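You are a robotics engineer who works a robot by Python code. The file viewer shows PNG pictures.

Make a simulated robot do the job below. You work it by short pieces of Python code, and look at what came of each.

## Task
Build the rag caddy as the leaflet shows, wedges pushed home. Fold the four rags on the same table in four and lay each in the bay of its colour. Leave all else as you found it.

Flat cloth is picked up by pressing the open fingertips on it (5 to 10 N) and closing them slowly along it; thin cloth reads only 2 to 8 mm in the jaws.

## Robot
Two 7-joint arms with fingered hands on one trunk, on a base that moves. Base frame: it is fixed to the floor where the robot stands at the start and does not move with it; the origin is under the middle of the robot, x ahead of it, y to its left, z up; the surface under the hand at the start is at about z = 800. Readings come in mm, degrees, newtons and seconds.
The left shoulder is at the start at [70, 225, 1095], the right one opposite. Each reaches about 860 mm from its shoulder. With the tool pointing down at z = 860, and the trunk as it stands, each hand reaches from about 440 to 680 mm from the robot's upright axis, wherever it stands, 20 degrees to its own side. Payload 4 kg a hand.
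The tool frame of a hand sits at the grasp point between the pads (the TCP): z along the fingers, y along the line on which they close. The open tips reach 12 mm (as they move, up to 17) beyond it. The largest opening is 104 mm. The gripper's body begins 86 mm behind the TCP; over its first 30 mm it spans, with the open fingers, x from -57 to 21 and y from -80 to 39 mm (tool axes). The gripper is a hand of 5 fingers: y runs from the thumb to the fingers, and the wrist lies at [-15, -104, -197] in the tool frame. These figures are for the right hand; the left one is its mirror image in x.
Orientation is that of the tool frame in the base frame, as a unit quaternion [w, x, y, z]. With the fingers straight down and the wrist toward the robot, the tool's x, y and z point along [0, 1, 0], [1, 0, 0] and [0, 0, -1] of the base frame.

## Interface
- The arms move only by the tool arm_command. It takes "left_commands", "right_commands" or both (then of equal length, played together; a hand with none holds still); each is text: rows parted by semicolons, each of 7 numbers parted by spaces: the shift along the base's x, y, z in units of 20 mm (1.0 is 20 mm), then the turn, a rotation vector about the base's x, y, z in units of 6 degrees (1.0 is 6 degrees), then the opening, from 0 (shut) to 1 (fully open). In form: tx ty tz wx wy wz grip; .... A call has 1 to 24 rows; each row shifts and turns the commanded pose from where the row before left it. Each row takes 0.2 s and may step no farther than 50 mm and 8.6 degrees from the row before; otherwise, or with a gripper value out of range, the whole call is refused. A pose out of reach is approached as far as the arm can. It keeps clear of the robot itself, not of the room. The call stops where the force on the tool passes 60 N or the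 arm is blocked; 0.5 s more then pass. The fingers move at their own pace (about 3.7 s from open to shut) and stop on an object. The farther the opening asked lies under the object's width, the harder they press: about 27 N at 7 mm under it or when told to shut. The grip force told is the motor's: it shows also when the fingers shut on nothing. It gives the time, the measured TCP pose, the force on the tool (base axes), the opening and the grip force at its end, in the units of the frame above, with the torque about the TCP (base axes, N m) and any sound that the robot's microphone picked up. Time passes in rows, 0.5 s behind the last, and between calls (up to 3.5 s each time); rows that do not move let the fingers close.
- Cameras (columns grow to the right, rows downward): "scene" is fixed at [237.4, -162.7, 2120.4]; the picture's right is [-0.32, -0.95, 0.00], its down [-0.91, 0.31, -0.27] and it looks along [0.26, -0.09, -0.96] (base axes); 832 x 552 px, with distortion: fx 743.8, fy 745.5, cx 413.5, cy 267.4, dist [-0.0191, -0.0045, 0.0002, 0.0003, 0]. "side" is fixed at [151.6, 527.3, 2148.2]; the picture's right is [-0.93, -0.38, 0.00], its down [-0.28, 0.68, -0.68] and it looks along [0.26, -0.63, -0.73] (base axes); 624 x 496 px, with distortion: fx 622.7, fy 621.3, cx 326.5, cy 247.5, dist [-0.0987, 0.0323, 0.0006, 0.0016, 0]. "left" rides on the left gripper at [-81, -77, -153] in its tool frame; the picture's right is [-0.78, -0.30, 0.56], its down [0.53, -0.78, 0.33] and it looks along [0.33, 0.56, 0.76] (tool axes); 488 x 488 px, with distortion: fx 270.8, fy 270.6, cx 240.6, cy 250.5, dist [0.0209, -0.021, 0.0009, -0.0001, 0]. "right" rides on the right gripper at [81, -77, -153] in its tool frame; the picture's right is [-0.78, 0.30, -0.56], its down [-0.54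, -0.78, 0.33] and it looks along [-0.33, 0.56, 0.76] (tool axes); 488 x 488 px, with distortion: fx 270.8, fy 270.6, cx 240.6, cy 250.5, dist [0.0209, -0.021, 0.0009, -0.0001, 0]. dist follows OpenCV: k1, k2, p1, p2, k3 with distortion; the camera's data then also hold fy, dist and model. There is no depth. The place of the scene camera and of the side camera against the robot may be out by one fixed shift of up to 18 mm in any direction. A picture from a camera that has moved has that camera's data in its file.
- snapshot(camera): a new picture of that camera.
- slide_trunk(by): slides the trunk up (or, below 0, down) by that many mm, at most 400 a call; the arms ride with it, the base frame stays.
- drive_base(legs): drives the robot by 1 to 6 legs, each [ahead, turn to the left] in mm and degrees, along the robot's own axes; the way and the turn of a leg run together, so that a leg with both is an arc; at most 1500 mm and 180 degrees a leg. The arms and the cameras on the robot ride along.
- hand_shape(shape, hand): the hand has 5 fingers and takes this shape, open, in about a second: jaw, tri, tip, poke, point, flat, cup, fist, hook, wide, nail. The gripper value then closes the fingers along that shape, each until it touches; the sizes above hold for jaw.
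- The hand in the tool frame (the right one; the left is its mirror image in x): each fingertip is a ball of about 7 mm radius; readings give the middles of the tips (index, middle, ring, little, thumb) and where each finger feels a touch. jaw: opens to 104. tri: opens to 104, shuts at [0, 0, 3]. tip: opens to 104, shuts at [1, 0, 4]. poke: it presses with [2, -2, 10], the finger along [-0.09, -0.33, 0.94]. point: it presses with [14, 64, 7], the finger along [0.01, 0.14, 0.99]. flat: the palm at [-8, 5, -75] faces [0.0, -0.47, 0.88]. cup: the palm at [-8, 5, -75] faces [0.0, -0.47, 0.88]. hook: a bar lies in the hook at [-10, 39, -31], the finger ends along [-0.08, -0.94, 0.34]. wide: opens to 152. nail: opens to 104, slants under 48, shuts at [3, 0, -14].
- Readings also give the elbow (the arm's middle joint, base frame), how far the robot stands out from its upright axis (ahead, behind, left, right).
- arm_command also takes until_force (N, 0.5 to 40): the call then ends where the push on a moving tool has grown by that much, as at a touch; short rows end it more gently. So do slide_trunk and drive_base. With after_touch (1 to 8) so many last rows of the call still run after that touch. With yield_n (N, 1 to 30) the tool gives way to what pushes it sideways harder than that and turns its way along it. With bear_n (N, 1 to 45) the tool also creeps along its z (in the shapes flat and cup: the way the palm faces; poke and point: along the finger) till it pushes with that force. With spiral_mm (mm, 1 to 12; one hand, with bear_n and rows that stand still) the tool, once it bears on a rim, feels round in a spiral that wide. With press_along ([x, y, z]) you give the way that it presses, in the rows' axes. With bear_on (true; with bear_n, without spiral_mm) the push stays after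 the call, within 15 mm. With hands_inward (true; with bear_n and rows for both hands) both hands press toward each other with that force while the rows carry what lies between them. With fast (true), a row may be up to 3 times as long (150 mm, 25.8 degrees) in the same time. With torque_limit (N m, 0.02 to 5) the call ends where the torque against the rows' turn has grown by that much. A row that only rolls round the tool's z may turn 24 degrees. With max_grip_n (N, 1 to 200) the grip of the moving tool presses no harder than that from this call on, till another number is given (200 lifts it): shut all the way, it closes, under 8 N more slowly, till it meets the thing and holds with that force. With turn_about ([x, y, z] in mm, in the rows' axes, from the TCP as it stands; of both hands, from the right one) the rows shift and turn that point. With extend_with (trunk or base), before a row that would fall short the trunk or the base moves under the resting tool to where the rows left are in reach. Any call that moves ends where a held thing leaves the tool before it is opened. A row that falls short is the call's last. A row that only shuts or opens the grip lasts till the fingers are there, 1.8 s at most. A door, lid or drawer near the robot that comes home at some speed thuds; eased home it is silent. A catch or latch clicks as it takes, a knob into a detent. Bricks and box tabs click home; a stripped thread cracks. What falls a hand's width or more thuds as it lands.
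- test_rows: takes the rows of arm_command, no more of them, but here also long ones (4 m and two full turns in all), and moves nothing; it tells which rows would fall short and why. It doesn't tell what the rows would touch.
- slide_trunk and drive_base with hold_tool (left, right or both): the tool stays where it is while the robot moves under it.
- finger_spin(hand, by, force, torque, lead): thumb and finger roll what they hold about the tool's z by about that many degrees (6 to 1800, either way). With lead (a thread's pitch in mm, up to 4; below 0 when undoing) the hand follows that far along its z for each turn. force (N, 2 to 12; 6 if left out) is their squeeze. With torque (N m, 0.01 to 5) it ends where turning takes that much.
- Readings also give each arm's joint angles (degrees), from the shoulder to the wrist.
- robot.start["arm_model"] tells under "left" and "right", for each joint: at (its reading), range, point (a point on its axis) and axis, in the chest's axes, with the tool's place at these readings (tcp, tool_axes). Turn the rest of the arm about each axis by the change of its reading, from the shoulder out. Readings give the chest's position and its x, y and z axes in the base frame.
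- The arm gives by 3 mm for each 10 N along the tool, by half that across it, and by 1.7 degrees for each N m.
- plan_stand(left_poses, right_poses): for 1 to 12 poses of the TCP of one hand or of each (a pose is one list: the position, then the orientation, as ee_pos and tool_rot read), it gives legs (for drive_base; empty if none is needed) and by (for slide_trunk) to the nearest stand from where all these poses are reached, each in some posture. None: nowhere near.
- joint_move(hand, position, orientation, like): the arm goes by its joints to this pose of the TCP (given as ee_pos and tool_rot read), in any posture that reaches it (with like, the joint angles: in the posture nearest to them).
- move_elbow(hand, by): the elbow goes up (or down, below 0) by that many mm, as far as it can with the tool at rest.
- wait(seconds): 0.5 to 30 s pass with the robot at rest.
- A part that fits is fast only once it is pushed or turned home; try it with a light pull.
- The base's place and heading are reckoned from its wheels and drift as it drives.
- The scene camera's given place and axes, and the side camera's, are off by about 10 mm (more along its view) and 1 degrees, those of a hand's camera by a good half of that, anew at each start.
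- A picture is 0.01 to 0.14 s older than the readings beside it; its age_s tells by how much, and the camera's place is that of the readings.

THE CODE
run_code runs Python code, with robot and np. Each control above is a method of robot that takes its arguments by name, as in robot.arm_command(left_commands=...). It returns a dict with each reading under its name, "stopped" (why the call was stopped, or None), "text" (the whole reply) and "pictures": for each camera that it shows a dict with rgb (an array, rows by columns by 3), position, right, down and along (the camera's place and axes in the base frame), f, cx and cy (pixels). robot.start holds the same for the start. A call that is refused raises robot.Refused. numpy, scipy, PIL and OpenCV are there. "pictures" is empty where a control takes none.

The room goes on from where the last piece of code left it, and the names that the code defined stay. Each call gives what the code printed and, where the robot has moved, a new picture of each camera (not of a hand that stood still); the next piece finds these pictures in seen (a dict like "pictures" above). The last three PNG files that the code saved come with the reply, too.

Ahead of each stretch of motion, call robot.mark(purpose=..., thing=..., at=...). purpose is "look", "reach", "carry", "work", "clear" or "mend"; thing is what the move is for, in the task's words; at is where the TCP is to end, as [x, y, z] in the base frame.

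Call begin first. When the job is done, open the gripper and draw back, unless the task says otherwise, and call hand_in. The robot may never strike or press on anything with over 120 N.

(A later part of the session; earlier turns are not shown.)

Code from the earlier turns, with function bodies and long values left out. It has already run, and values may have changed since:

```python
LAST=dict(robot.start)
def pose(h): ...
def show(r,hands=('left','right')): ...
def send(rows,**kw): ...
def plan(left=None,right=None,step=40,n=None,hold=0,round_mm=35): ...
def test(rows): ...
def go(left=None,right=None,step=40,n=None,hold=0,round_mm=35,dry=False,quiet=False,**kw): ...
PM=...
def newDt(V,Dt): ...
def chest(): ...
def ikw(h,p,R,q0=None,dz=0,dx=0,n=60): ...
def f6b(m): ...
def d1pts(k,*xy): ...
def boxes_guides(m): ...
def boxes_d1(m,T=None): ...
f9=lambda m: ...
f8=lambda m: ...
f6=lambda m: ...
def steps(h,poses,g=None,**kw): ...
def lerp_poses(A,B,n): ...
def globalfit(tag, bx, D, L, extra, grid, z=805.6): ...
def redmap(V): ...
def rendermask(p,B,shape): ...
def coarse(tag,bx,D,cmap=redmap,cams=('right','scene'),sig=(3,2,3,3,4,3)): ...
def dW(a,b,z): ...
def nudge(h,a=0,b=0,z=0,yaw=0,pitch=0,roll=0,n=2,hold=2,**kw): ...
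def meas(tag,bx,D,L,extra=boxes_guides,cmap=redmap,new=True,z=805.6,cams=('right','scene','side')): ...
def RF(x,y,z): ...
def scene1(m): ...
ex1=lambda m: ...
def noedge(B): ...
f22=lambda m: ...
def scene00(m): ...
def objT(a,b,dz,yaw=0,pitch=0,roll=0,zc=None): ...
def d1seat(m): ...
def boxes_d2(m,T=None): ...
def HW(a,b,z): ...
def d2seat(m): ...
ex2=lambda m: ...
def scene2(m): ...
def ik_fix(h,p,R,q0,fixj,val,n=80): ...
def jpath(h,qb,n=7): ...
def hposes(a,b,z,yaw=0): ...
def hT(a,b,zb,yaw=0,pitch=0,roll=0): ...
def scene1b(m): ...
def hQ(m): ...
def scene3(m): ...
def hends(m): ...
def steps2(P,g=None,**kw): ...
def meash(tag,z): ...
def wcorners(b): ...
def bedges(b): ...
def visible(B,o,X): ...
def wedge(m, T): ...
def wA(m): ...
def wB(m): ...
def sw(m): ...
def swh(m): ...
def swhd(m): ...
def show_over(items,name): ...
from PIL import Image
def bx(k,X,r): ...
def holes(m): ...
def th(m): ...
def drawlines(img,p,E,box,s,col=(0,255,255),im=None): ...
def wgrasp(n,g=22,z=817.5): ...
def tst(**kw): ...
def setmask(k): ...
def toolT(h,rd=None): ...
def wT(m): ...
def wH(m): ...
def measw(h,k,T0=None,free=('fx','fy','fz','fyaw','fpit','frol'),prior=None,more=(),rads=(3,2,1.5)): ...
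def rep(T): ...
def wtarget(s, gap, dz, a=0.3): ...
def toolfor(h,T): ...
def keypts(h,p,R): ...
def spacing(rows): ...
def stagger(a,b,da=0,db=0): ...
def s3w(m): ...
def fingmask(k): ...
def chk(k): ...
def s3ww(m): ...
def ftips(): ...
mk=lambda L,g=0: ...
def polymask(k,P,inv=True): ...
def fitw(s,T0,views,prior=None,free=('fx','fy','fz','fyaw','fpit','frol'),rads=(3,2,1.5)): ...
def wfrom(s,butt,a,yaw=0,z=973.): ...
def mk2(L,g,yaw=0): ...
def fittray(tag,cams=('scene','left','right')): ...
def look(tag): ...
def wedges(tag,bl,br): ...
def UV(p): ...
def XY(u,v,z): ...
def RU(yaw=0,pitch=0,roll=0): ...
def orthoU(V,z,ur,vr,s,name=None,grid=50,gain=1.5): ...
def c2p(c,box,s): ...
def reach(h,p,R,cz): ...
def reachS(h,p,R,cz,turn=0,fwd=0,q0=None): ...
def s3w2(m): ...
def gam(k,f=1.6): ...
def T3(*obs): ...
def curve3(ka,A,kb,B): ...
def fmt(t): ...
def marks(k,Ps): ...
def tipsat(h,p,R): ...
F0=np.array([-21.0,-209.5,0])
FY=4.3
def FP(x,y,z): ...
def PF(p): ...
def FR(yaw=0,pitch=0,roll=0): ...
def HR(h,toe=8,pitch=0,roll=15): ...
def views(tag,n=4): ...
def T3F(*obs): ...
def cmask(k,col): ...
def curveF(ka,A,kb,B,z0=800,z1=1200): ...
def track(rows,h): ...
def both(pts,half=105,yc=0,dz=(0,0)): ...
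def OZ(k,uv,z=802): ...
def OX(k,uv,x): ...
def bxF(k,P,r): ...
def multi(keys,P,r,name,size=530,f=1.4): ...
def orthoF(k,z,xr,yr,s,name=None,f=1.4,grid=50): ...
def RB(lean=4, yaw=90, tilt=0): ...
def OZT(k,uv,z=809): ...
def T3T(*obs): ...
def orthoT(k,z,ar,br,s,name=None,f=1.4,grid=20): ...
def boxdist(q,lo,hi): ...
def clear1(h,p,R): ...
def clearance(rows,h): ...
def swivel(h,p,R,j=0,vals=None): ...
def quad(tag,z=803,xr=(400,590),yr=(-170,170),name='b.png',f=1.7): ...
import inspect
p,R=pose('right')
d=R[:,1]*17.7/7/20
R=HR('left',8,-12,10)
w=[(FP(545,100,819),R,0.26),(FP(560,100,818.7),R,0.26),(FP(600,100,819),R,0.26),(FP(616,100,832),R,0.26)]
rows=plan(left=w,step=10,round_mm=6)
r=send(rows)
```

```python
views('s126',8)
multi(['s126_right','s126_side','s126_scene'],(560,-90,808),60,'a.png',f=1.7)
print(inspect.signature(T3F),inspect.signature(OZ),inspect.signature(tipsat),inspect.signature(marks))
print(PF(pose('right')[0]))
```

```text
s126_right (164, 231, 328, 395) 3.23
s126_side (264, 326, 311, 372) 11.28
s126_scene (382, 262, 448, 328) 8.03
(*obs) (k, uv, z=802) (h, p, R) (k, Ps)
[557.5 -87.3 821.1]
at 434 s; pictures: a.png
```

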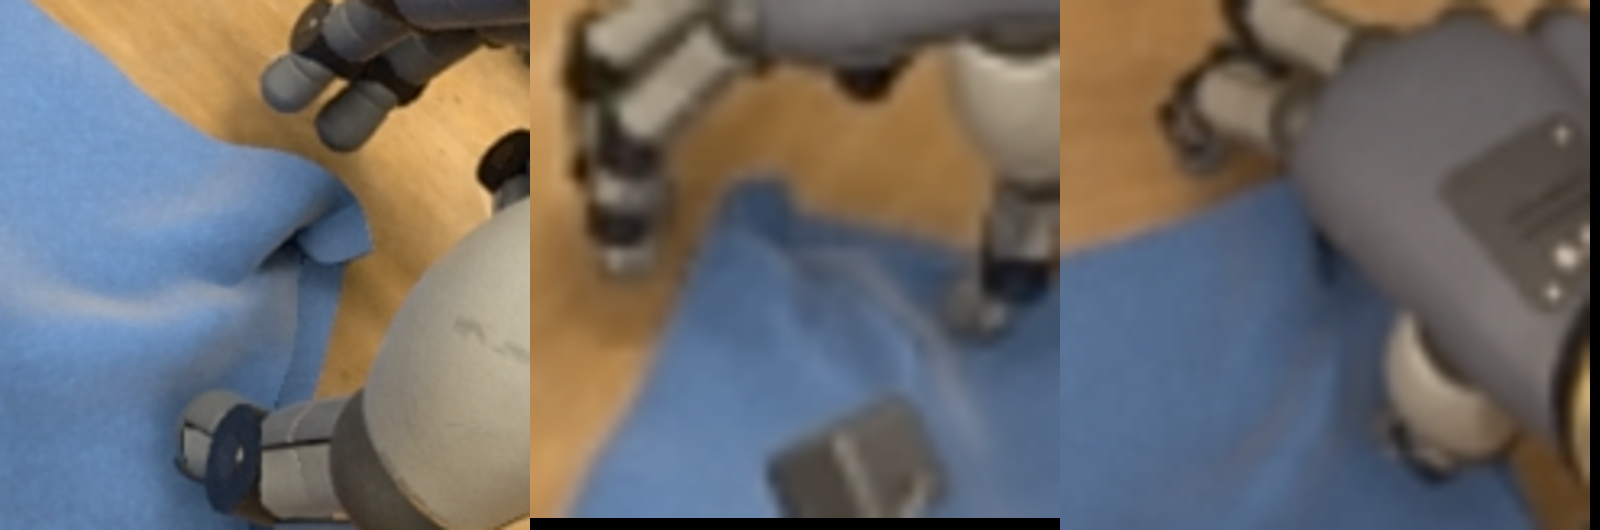

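```python
p,R=pose('right'); tips=np.array(LAST['right_fingertips'])
print(PF(p+R@tips[4]),PF(p+R@tips[0]),PF(p+R@tips[1]))
print(PM, FY, F0)
```

```text
[521.2 -92.2 810.2] [593.1 -72.5 826.1] [596.4 -88.2 823.6]
{'tx': np.float64(590.675545265144), 'ty': np.float64(-603.1824420212827), 'tyaw': np.float64(-12.391220004479468), 'zf': np.float64(805.9940613950807), 'zr': np.float64(858.5997887728568), 'Ha': np.float64(174.59089148125437), 'Hb': np.float64(194.4633169113642), 'tw': np.float64(8.375710789482683), 'la': np.float64(84.36544856380227), 'lb': np.float64(94.37289638032107), 'wa': np.float64(29.815513623286034), 'wb': np.float64(54.76724350950288), 'pb': np.float64(190.0790016088976), 'pt': np.float64(4.378390991294108), 'pa': np.float64(31.270259978538377), 'zs': np.float64(959.072993779616), 'ta': np.float64(14.942604802548846), 'zt': np.float64(1000.1747073447559), 'zb': 799, 'd1x': np.float64(396.9634588656542), 'd1y': np.float64(-568.7326627392214), 'd1yaw': np.float64(-9.907814499300331), 'd1L': np.float64(184.21727946902112), 'dt': np.float64(2.908039391525935), 'dz0': np.float64(806.5053026780959), 'dz1': np.float64(857.3280280742473), 'tabh': np.float64(21.59518675049061), 'tab0': np.float64(62.671408158034254), 'tab1': np.float64(116.43566303787665), 'd2x': np.float64(354.6426082903881), 'd2y': np.float64(-561.7091915688641), 'd2yaw': np.float64(-10.620092682603342), 'd2L': np.float64(164.4316459053537), 'tab2': np.float64(27.659904145511096), 'hx': np.float64(295.7403338237409), 'hy': np.float64(-550.8925433905841), 'hyaw': np.float64(-10.618537655548087), 'hL': np.float64(222.63386514770212), 'hW': np.float64(23.98709448511247), 'hz1': np.float64(831.7628592906341), 'hz0': np.float64(817.9628592906341), 'mb': np.float64(191.0185223023862), 'mt': np.float64(5.937038519150919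), 'ma': np.float64(16.164442587270283), 'tx0': np.float64(606.5007194914383), 'ty0': np.float64(-605.2253694202622), 'tyaw0': np.float64(-9.896627922976695), 'ea': 0.0, 'eb': 0.0, 'ez': 0.0, 'eyaw': 0.0, 'epitch': 0.0, 'eroll': 0.0, 'gg': np.float64(3.924676928632328), 'gt': np.float64(5.375603968758336), 'gp': np.float64(8.083752452848927), 'gz': 855.7, 'sl': np.float64(3.7589872476950488), 'd2x0': np.float64(352.78197556664406), 'd2y0': np.float64(-561.1228095346036), 'd2yaw0': np.float64(-9.923676352058283), 'hx0': np.float64(293.58580490590134), 'hy0': np.float64(-551.6203127855389), 'hyaw0': np.float64(-9.964721991433816), 'la1': 0.5, 'lb1': -0.5, 'lp1': 0.0, 'ly1': 0.1, 'sl2': 3.76, 'so2': 0.0, 'Ha_': 0.0, 'Qa': np.float64(-0.8914374229107505), 'Qb': np.float64(0.22460427554790838), 'Qz': 959.1, 'Qyaw': np.float64(0.0849057647914239), 'Qpitch': np.float64(0.754058215359746), 'Qroll': np.float64(-0.0034801588258491986), 'wW': np.float64(5.866480944063934), 'wL': np.float64(29.897834224555474), 'wh0': np.float64(9.134857746815664), 'wh1': np.float64(20.435789400540216), 'wz': np.float64(803.2112959496371), 'Ax': np.float64(338.88929944003223), 'Ay': np.float64(-528.1183014628508), 'Ayaw': np.float64(-13.338528076380964), 'Bx': np.float64(257.99570732841113), 'By': np.float64(-492.8712738323546), 'Byaw': np.float64(175.34951037647713), 'oa': np.float64(6.807511848972199), 'oz0': np.float64(972.0379134577524), 'oz1': np.float64(988.637306397724), 'oc': np.float64(0.28866776252296017), 'fx': np.float64(0.6349744774261005), 'fy': np.float64(-7.803929658308334), 'fz': np.float64(-0.5067242180735652), 'fyaw': np.float64(-0.3186263399963285), 'fpit': np.float64(1.0039351969293542), 'frol': np.float64(-2.3689269631884593)} 4.3 [ -21.  -209.5    0. ]
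at 434 s; pictures: none, as the robot has not moved
```

```python
p,R=pose('right')
w=[(FP(566,-87,823.3),R,0.6),(FP(622,-91,823.5),R,0.6),(FP(632,-90,838),R,0.55)]
r1=plan(right=w,step=14,round_mm=8)
print(len(r1['right']),test(r1))
robot.mark(purpose="work",thing="blue rag",at=[float(x) for x in np.round(w[-1][0])])
r=send(r1); show(r,['right'])
wr=[(FP(610,-70,875),FR(25,-8,8),0.48),(FP(533,15,868),FR(88,0,0),0.48)]
wl=[(FP(615,150,875),HR('left',8,-10,10),0.3),(FP(610,225,915),HR('left',8,-8,10),0.3)]
rows=plan(left=wl,right=wr,step=42)
print(len(rows['right']),test(rows),spacing(rows))
```

```text
8 every row is in reach
right fingertips at the last pose, as now bent (base frame): [[651.0, -236.0, 840.0], [655.0, -252.0, 837.0], [607.0, -290.0, 882.0], [608.0, -302.0, 886.0], [580.0, -260.0, 824.0]]
t 436.0 stopped: None
  right [616.7, -252.2, 834.7] ypr [ 12.4 -11.8  10.2] F [-1.9, -2.5, 0.0] M [0.24, -0.14, 0.01] w 55.4 gf 0.0 q [ 61.  37. -77.  96.  30. -51.  65.] el [322.9, -593.0, 1023.0]
  > right joints allow a turn about the tool's z of: [160.0, -30.0]
12 every row is in reach
left fingertips at the last pose, as now bent (base frame): [[590.0, 49.0, 915.0], [592.0, 67.0, 912.0], [558.0, 95.0, 963.0], [558.0, 108.0, 968.0], [550.0, 61.0, 909.0]]
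right fingertips at the last pose, as now bent (base frame): [[498.0, -120.0, 864.0], [515.0, -120.0, 864.0], [534.0, -161.0, 923.0], [545.0, -162.0, 929.0], [510.0, -191.0, 865.0]] [124, 137, 150, 161, 174, 189, 203, 210, 215, 214, 214, 214]
at 436 s; pictures: scene, right, side
```

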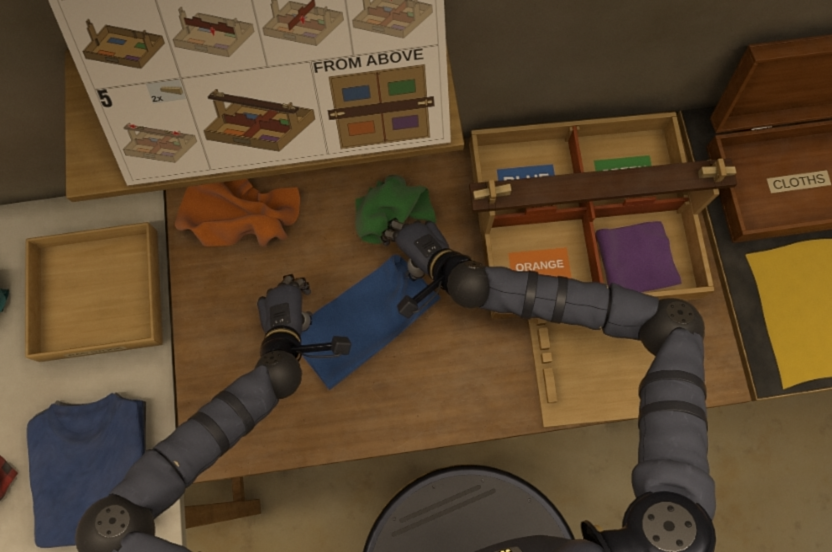

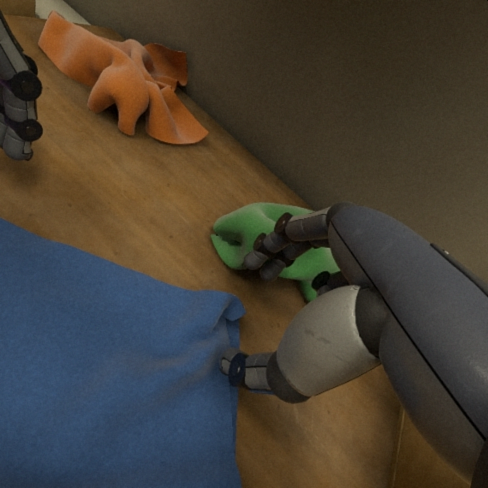

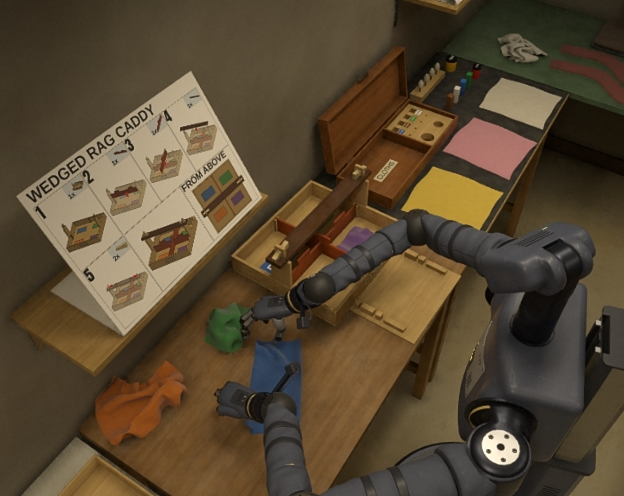

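```python
views('s127',6)
quad('s127',z=804,xr=(430,690),yr=(-170,190))
Image.fromarray(np.hstack([gam('s127_left',1.5),gam('s127_right',1.5)])).resize((1600,800),Image.LANCZOS).save('c.png')
```

```text
at 436 s; pictures: b.png, c.png
```

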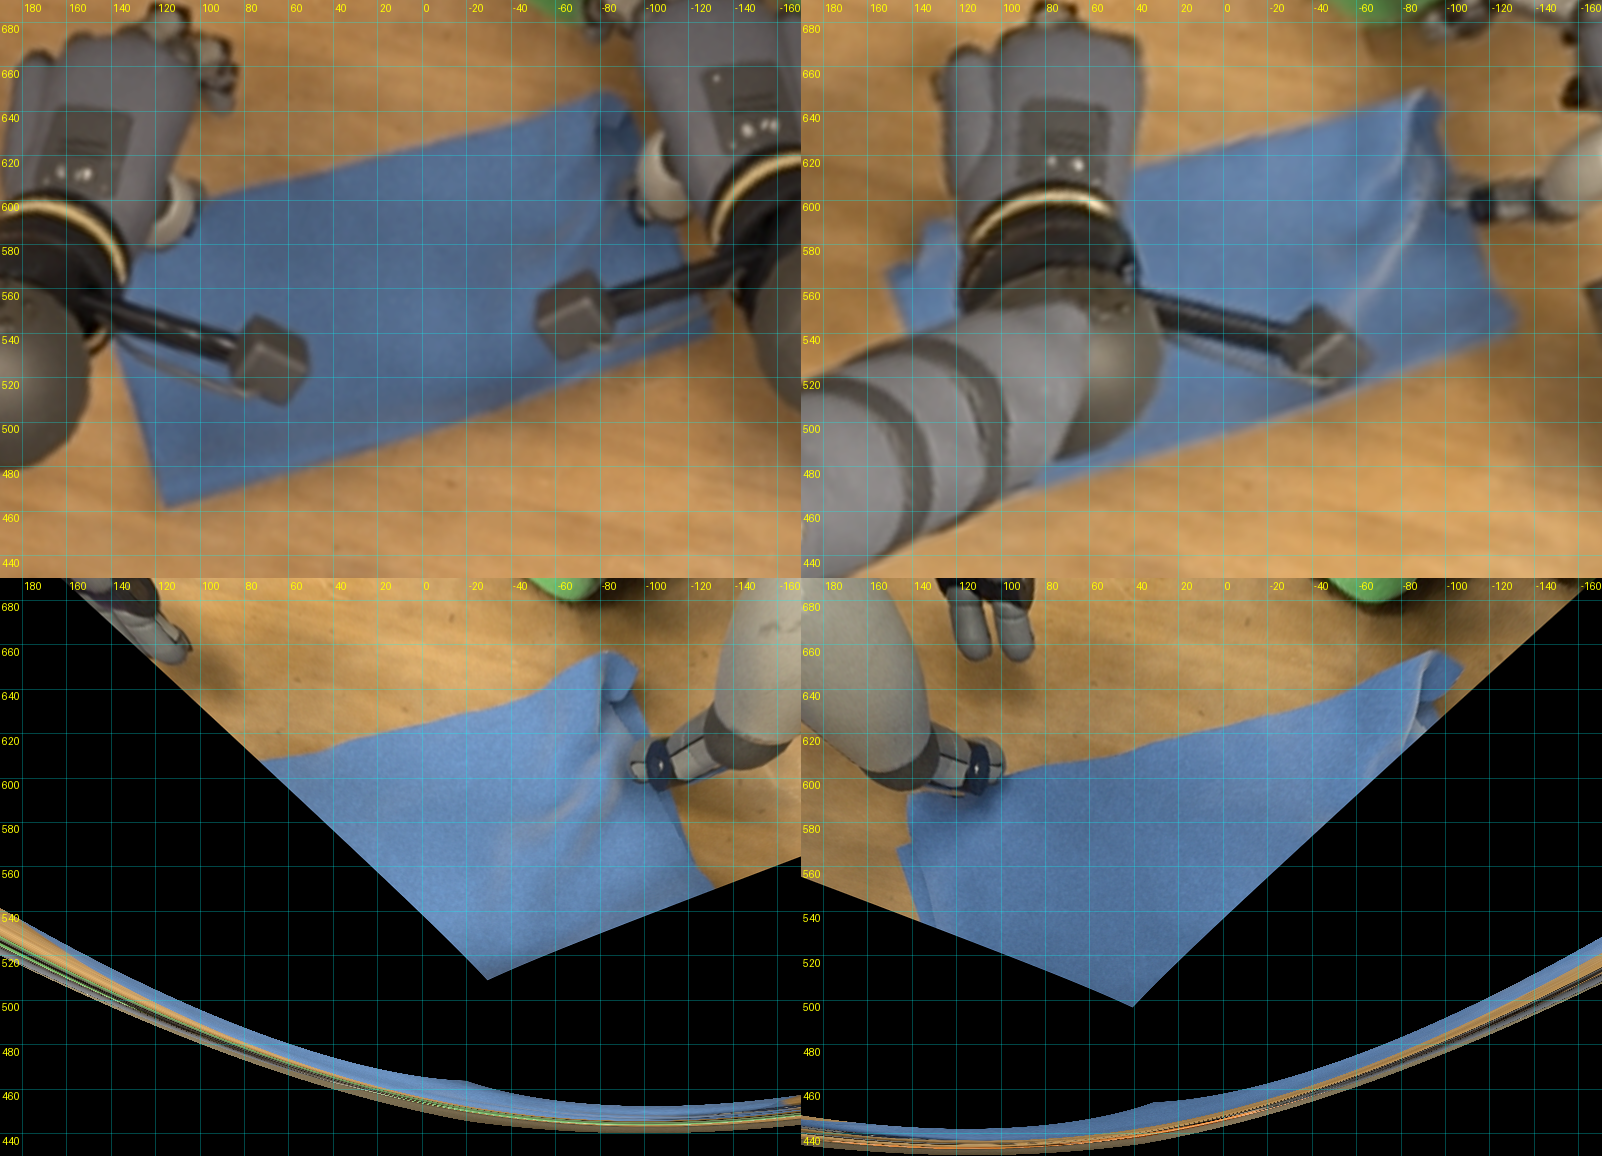

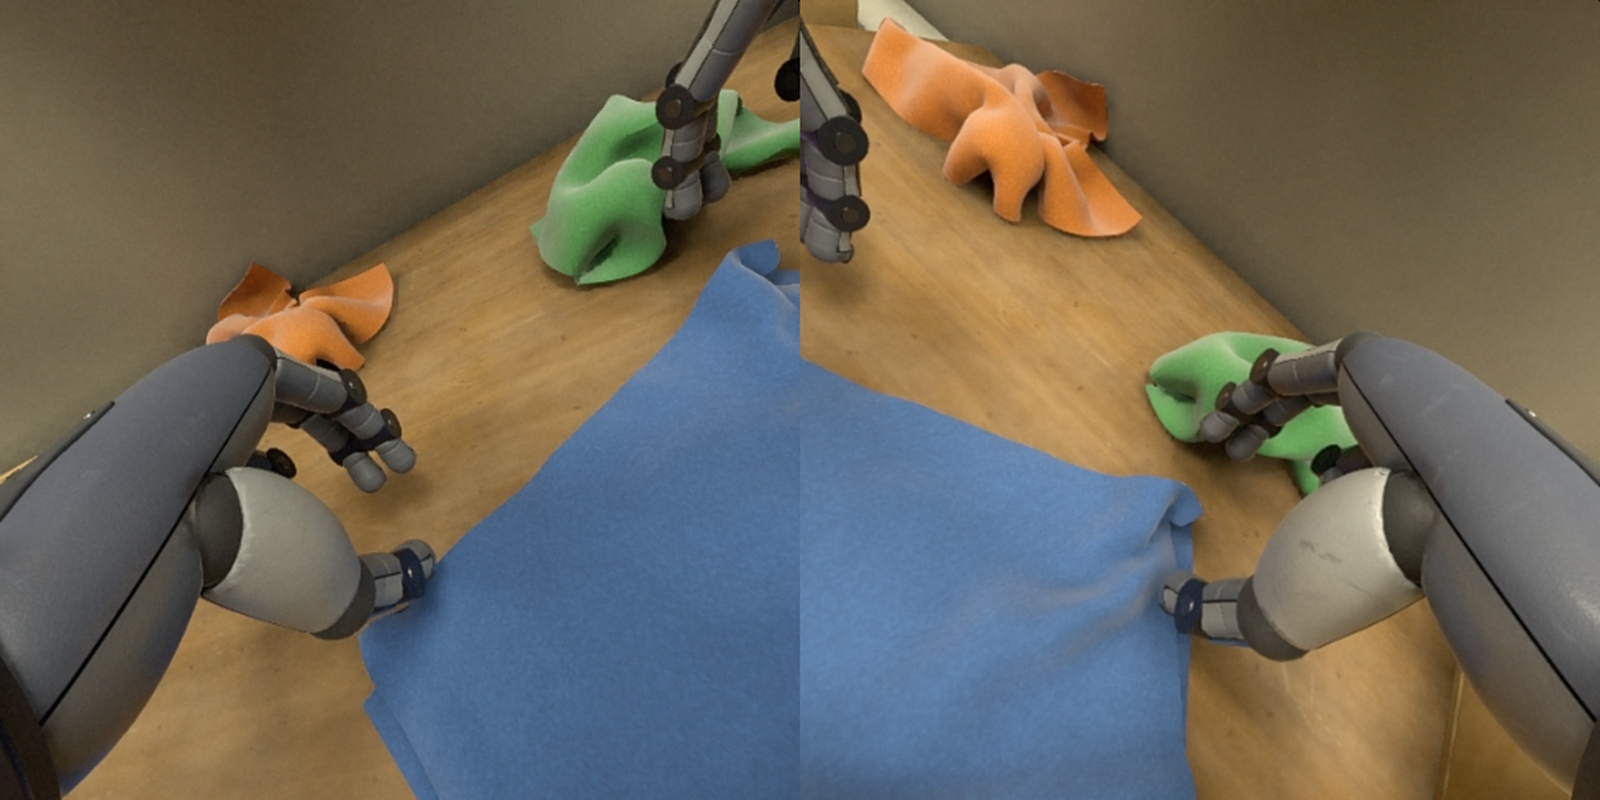

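```python
wr=[(FP(615,-70,872),FR(30,-8,8),0.48),(FP(565,2,862),FR(100,0,0),0.48),(FP(560,11,845),FR(108.5,0,0),0.48)]
wl=[(FP(615,150,875),HR('left',8,-10,10),0.3),(FP(610,235,915),HR('left',8,-8,10),0.3)]
rows=plan(left=wl,right=wr,step=44)
print(len(rows['right']),test(rows),spacing(rows))
for yw in (90,100,108.5):
    print(ikw('right',FP(560,11,812),FR(yw,0,0)))
```

```text
14 every row is in reach
left fingertips at the last pose, as now bent (base frame): [[590.0, 59.0, 916.0], [591.0, 77.0, 913.0], [558.0, 105.0, 963.0], [557.0, 118.0, 968.0], [549.0, 71.0, 909.0]]
right fingertips at the last pose, as now bent (base frame): [[514.0, -128.0, 841.0], [530.0, -122.0, 841.0], [562.0, -154.0, 900.0], [572.0, -151.0, 906.0], [550.0, -191.0, 842.0]] [125, 140, 155, 168, 182, 196, 205, 210, 214, 219, 223, 221, 220, 220]
(array([ 67.6,  20.2, -78.6,  72.4,  95.3, -59.3, -47.4]), np.float64(5.183067123890875e-13), np.float64(3.505024655413058e-14), np.float64(43.21956400695059), array([ 366.7, -502. , 1034.1]))
(array([ 67.3,  17.1, -76.2,  66.3,  99.1, -66.4, -60.4]), np.float64(4.552466771099645e-13), np.float64(1.511756637651046e-14), np.float64(40.05383227866523), array([ 369.6, -484.3, 1031.7]))
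(array([ 67.8,  14. , -75.3,  60.6, 101.6, -72.3, -70.6]), np.float64(2.3013249603851656e-13), np.float64(9.653582353773798e-15), np.float64(37.030104697499965), array([ 372.9, -467. , 1033.3]))
at 436 s; pictures: scene, side
```

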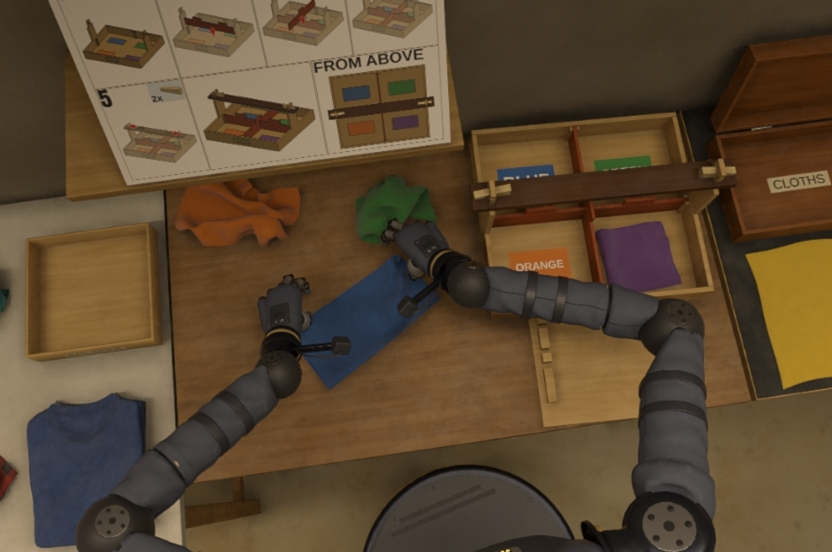

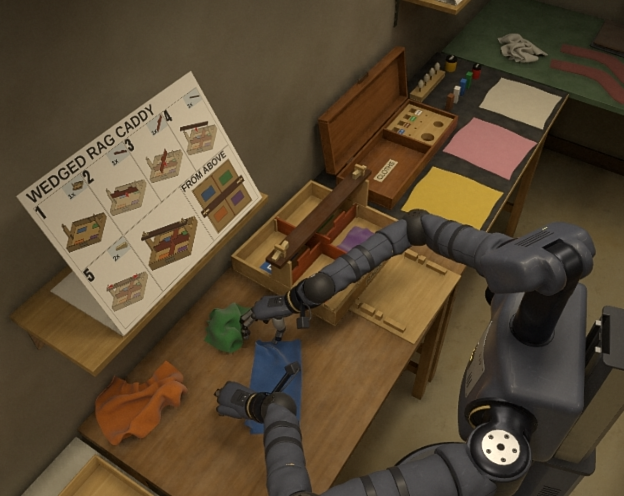

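```python
robot.mark(purpose="reach",thing="blue rag",at=[float(x) for x in np.round(wr[-1][0])])
r=send(rows); show(r)
views('s128',4)
quad('s128',z=804,xr=(430,690),yr=(-170,190))
print(PF(pose('right')[0]))
```

```text
t 439.3 stopped: None
  left [569.8, 70.8, 915.1] ypr [-3.8 -8.3 -9.8] F [-2.2, 0.0, -2.5] M [-0.22, -0.62, -0.07] w 30.2 gf 0.1 q [ 106.   56. -122.  103.   59.  -32.   63.] el [205.0, 299.0, 1195.0]
  right [535.7, -156.8, 845.5] ypr [112.8   0.   -0.2] F [-2.1, -1.6, -1.3] M [0.39, -0.11, -0.13] w 49.3 gf 0.1 q [ 73.  16. -79.  64. 106. -71. -68.] el [380.0, -477.0, 1060.0]
  > left joints allow a turn about the tool's z of: [10.0, -160.0]
  > right joints allow a turn about the tool's z of: [230.0, -50.0]
[559.1  10.8 845.5]
at 439 s; pictures: scene, right, left, side, b.png
```

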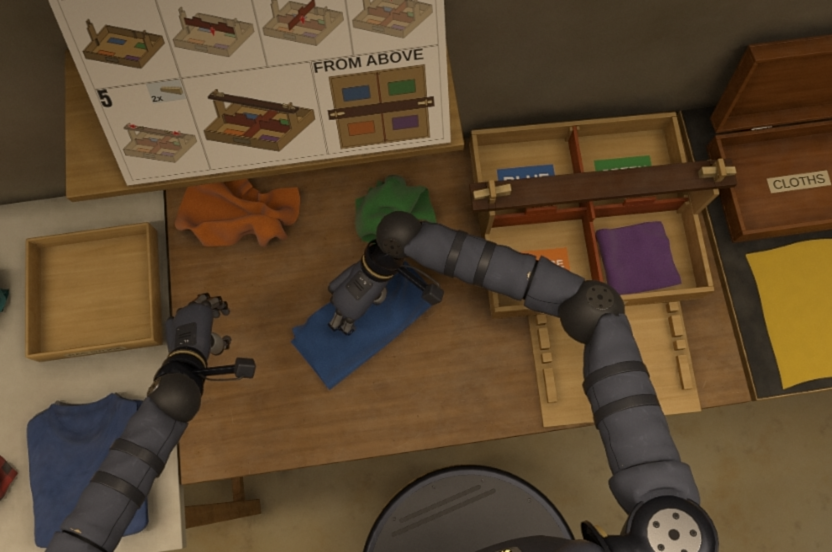

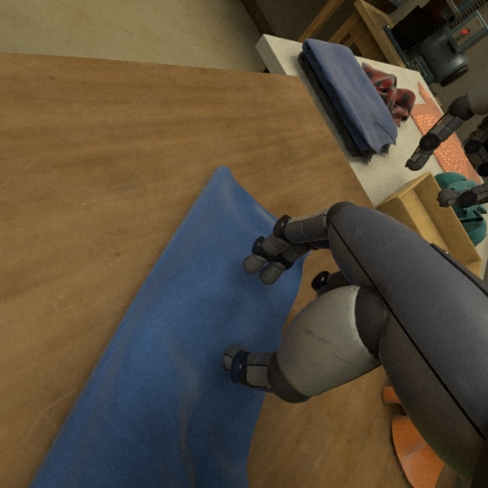

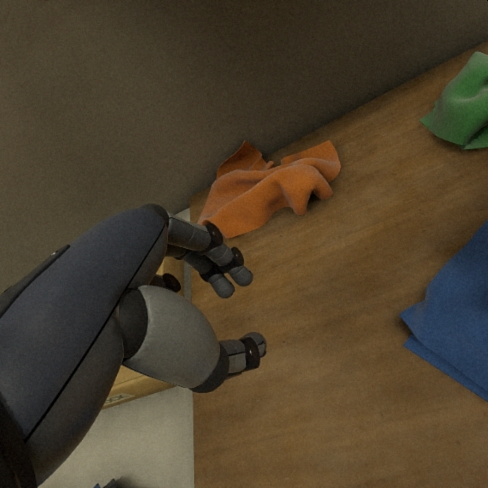

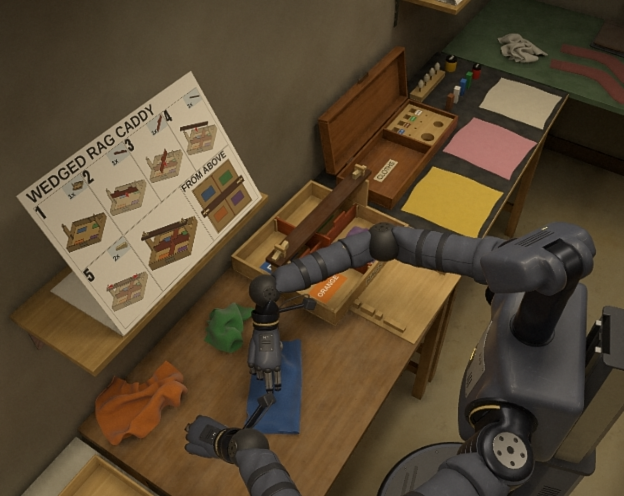

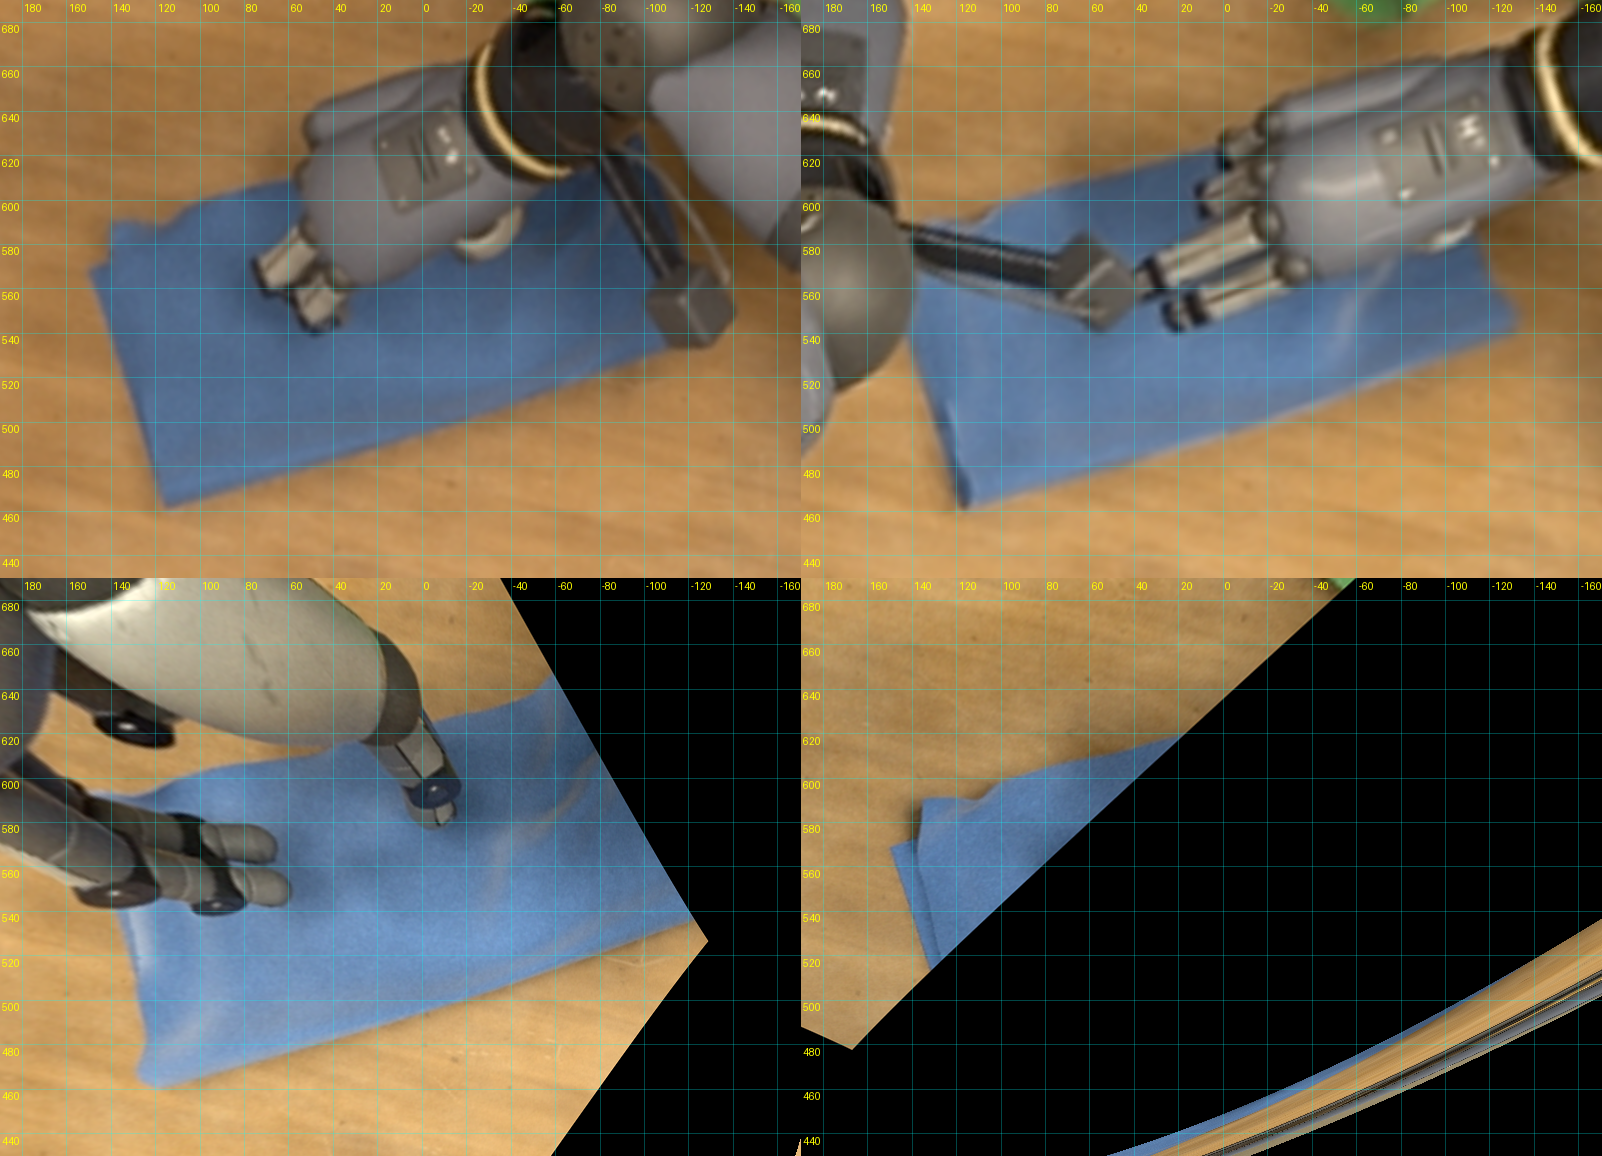

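```python
R=FR(108.5,0,0)
robot.mark(purpose="work",thing="blue rag",at=[float(x) for x in np.round(FP(560,11,950))])
r=go(right=[(FP(560.5,11,817),R,0.48)],step=14,quiet=True)
r=send({'right':[[0]*6+[0.48]]*4+[[0]*6+[0]]*3},bear_n=7); show(r,['right']); print(r['right_fingertips'])
views('s129',3)
quad('s129',z=804,xr=(430,690),yr=(-170,190))
```

```text
t 444.9 stopped: None
  right [538.0, -156.6, 813.7] ypr [112.8   0.1  -0.4] F [-1.4, -1.7, 7.8] M [-0.03, -0.25, -0.09] w 0.0 gf 26.9 q [ 71.  15. -81.  60. 107. -69. -72.] el [378.0, -470.0, 1048.0]
  > left_mean force: [-1.96, 0.05, -1.72]
  > right_mean force: [-1.46, -2.34, 6.6]
  > right joints allow a turn about the tool's z of: [220.0, -40.0]
[[8.4, 1.7, 3.6], [-8.8, 1.0, 4.8], [-23.9, -6.5, -63.4], [-35.6, -6.8, -68.9], [-1.2, -13.1, 4.3]]
at 445 s; pictures: scene, right, side, b.png
```

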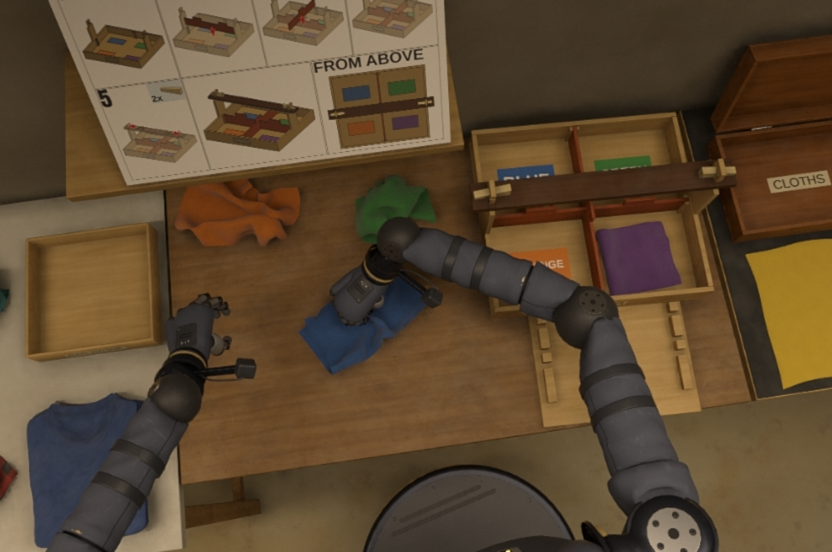

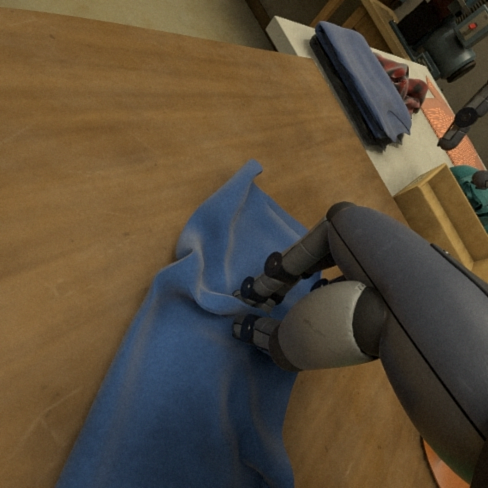

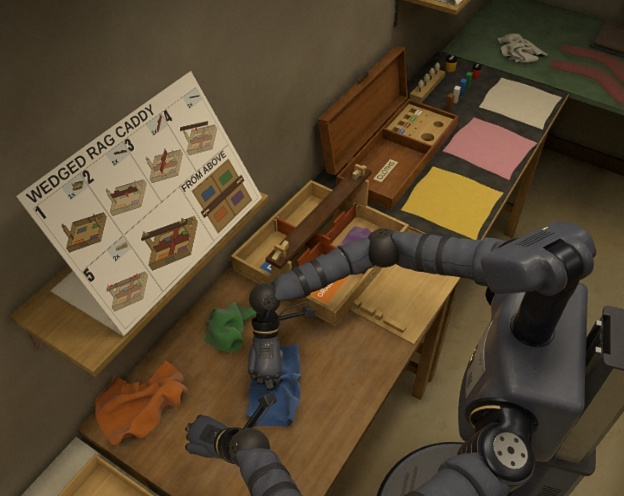

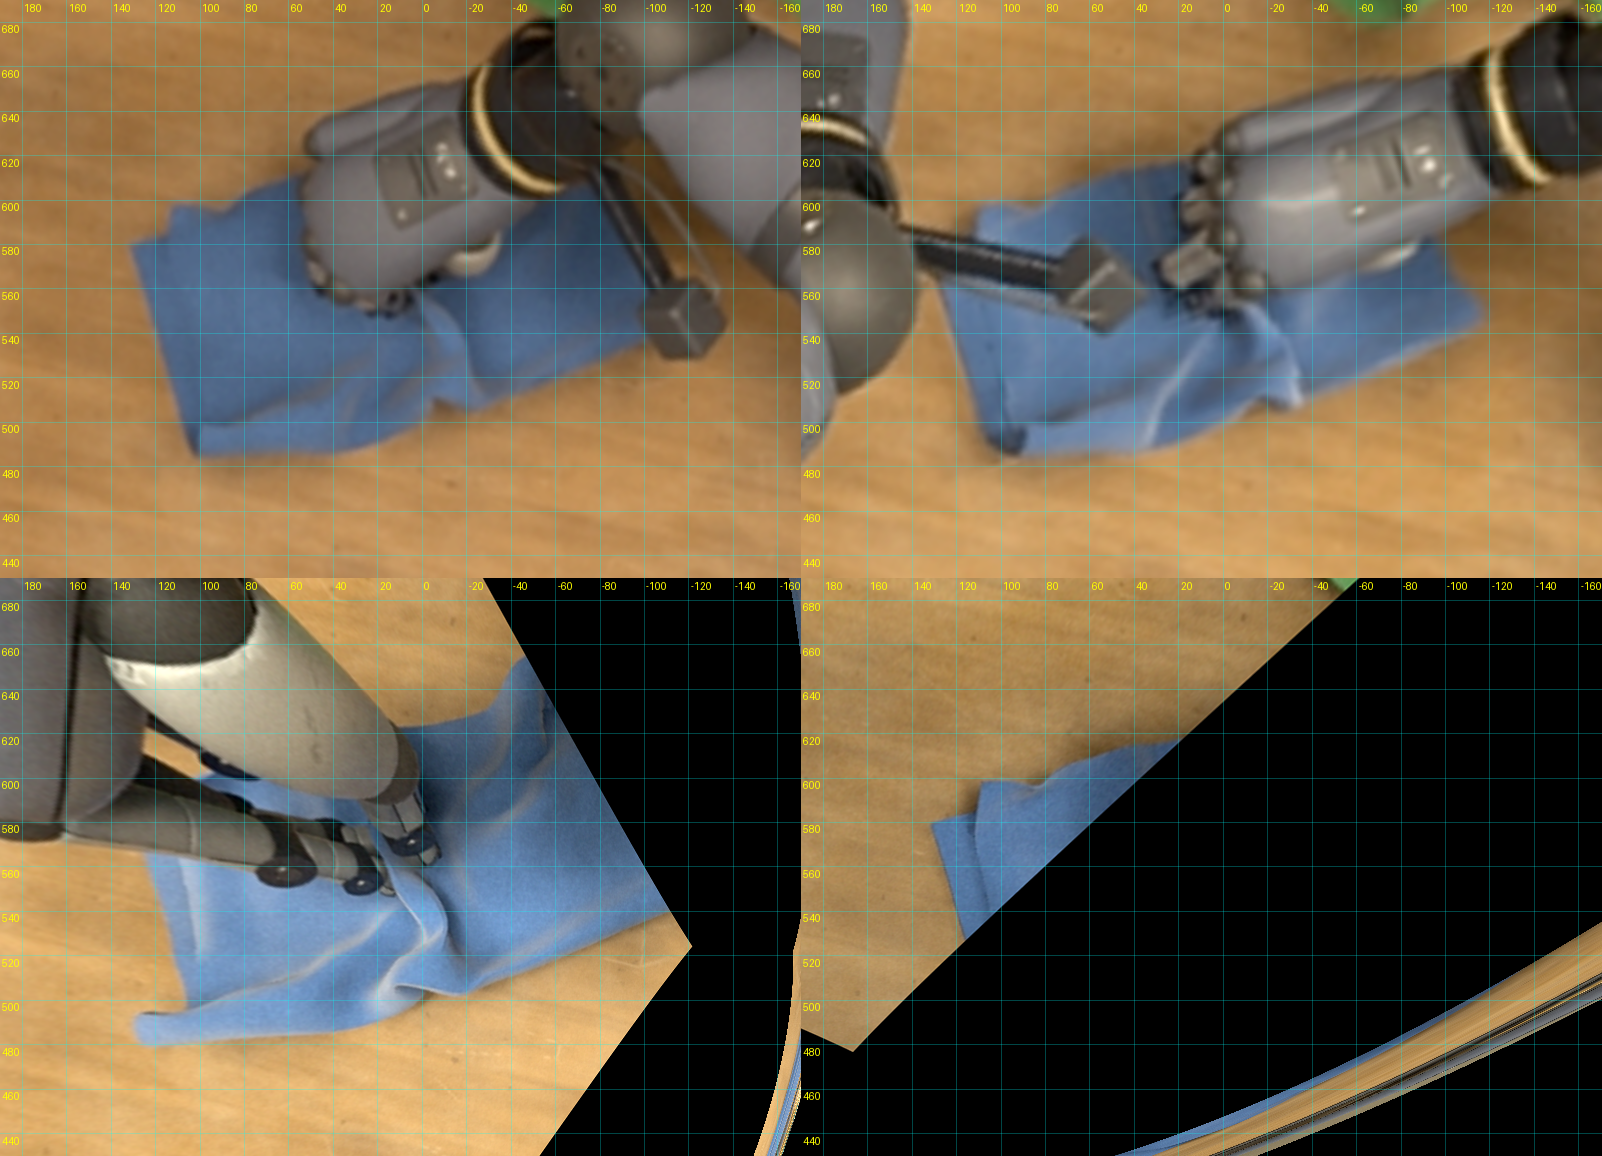

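```python
views('s129',8)
multi(['s129_right','s129_side','s129_scene'],(545,10,812),75,'a.png',f=1.9)
print(LAST['text'])
```

```text
s129_right (122, 179, 345, 403) 2.38
s129_side (249, 353, 310, 413) 8.69
s129_scene (325, 281, 408, 364) 6.39
time: 444.9
left_ee_pos: [568.9, 70.2, 915.7]
left_tool_rot: [0.111, 0.73, 0.674, -0.012]
left_force: [-1.9, 0.2, -1.6]
left_mean force: [-1.96, 0.05, -1.72]
left_moment: [-0.03, -0.37, 0.02]
left_width: 30.2
left_finger_force: 0.1
left_shape: tri
left_fingertips: [[-9.2, 22.6, 3.6], [8.8, 22.8, 4.2], [24.9, -6.9, -55.6], [37.4, -8.4, -61.0], [0.0, -22.1, 3.0]]
left_joint angles: [105.7, 56.3, -121.8, 103.6, 58.6, -31.6, 62.9]
left_elbow: [205.0, 299.0, 1195.0]
right_ee_pos: [538.0, -156.6, 813.7]
right_tool_rot: [0.004, -0.198, 0.98, 0.0]
right_force: [-1.4, -1.7, 7.8]
right_mean force: [-1.46, -2.34, 6.6]
right_moment: [-0.03, -0.25, -0.09]
right_width: 0.0
right_finger_force: 26.9
right_shape: tri
right_fingertips: [[8.4, 1.7, 3.6], [-8.8, 1.0, 4.8], [-23.9, -6.5, -63.4], [-35.6, -6.8, -68.9], [-1.2, -13.1, 4.3]]
right_joint angles: [70.9, 14.6, -81.0, 60.5, 106.8, -69.3, -71.6]
right_elbow: [378.0, -470.0, 1048.0]
right joints allow a turn about the tool's z of: [220.0, -40.0]
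trunk travel left (down, up): [-646.0, 294.0]
robot x, y, heading: [-21.9, -208.8, 4.3]
stands out: [670.0, 270.0, 570.0, 360.0]
chest position: [-21.0, -209.8, 1151.3]
chest axes: [[0.9972, 0.0752, 0.0005], [-0.0752, 0.9972, 0.0], [-0.0005, -0.0001, 1.0]]
at 445 s; pictures: a.png
```

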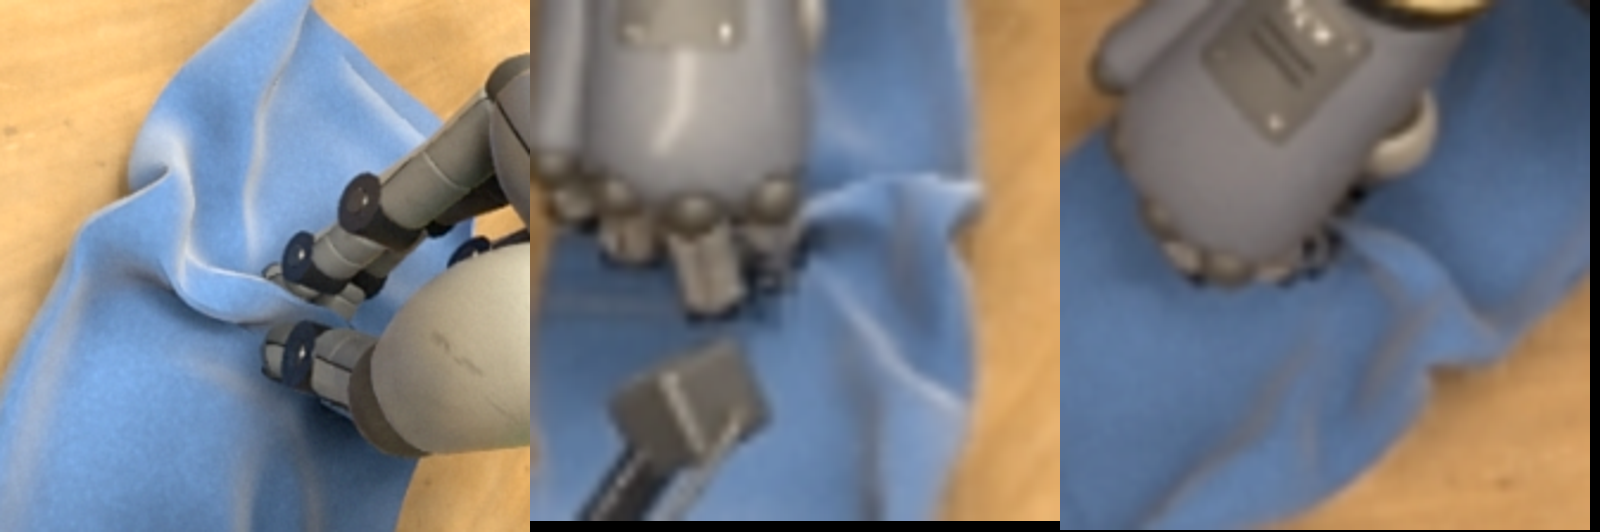

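```python
r=go(right=[(FP(560.5,11,862),R,0)],step=16)
views('s130',6)
multi(['s130_right','s130_left','s130_side','s130_scene'],(560,10,830),130,'a.png',size=800,f=1.8)
```

```text
t 446.4 stopped: None
  right [536.3, -156.2, 859.4] ypr [112.8   0.2   0.4] F [-1.5, -1.6, -0.2] M [0.31, -0.06, -0.29] w 0.0 gf 27.1 q [ 74.  16. -79.  64. 107. -73. -67.] el [383.0, -475.0, 1068.0]
  > right joints allow a turn about the tool's z of: [220.0, -50.0]
s130_right (60, 148, 396, 484) 2.38
s130_left (464, 120, 697, 353) 3.43
s130_side (221, 325, 326, 430) 7.62
s130_scene (291, 241, 435, 385) 5.56
at 447 s; pictures: scene, right, side, a.png
```

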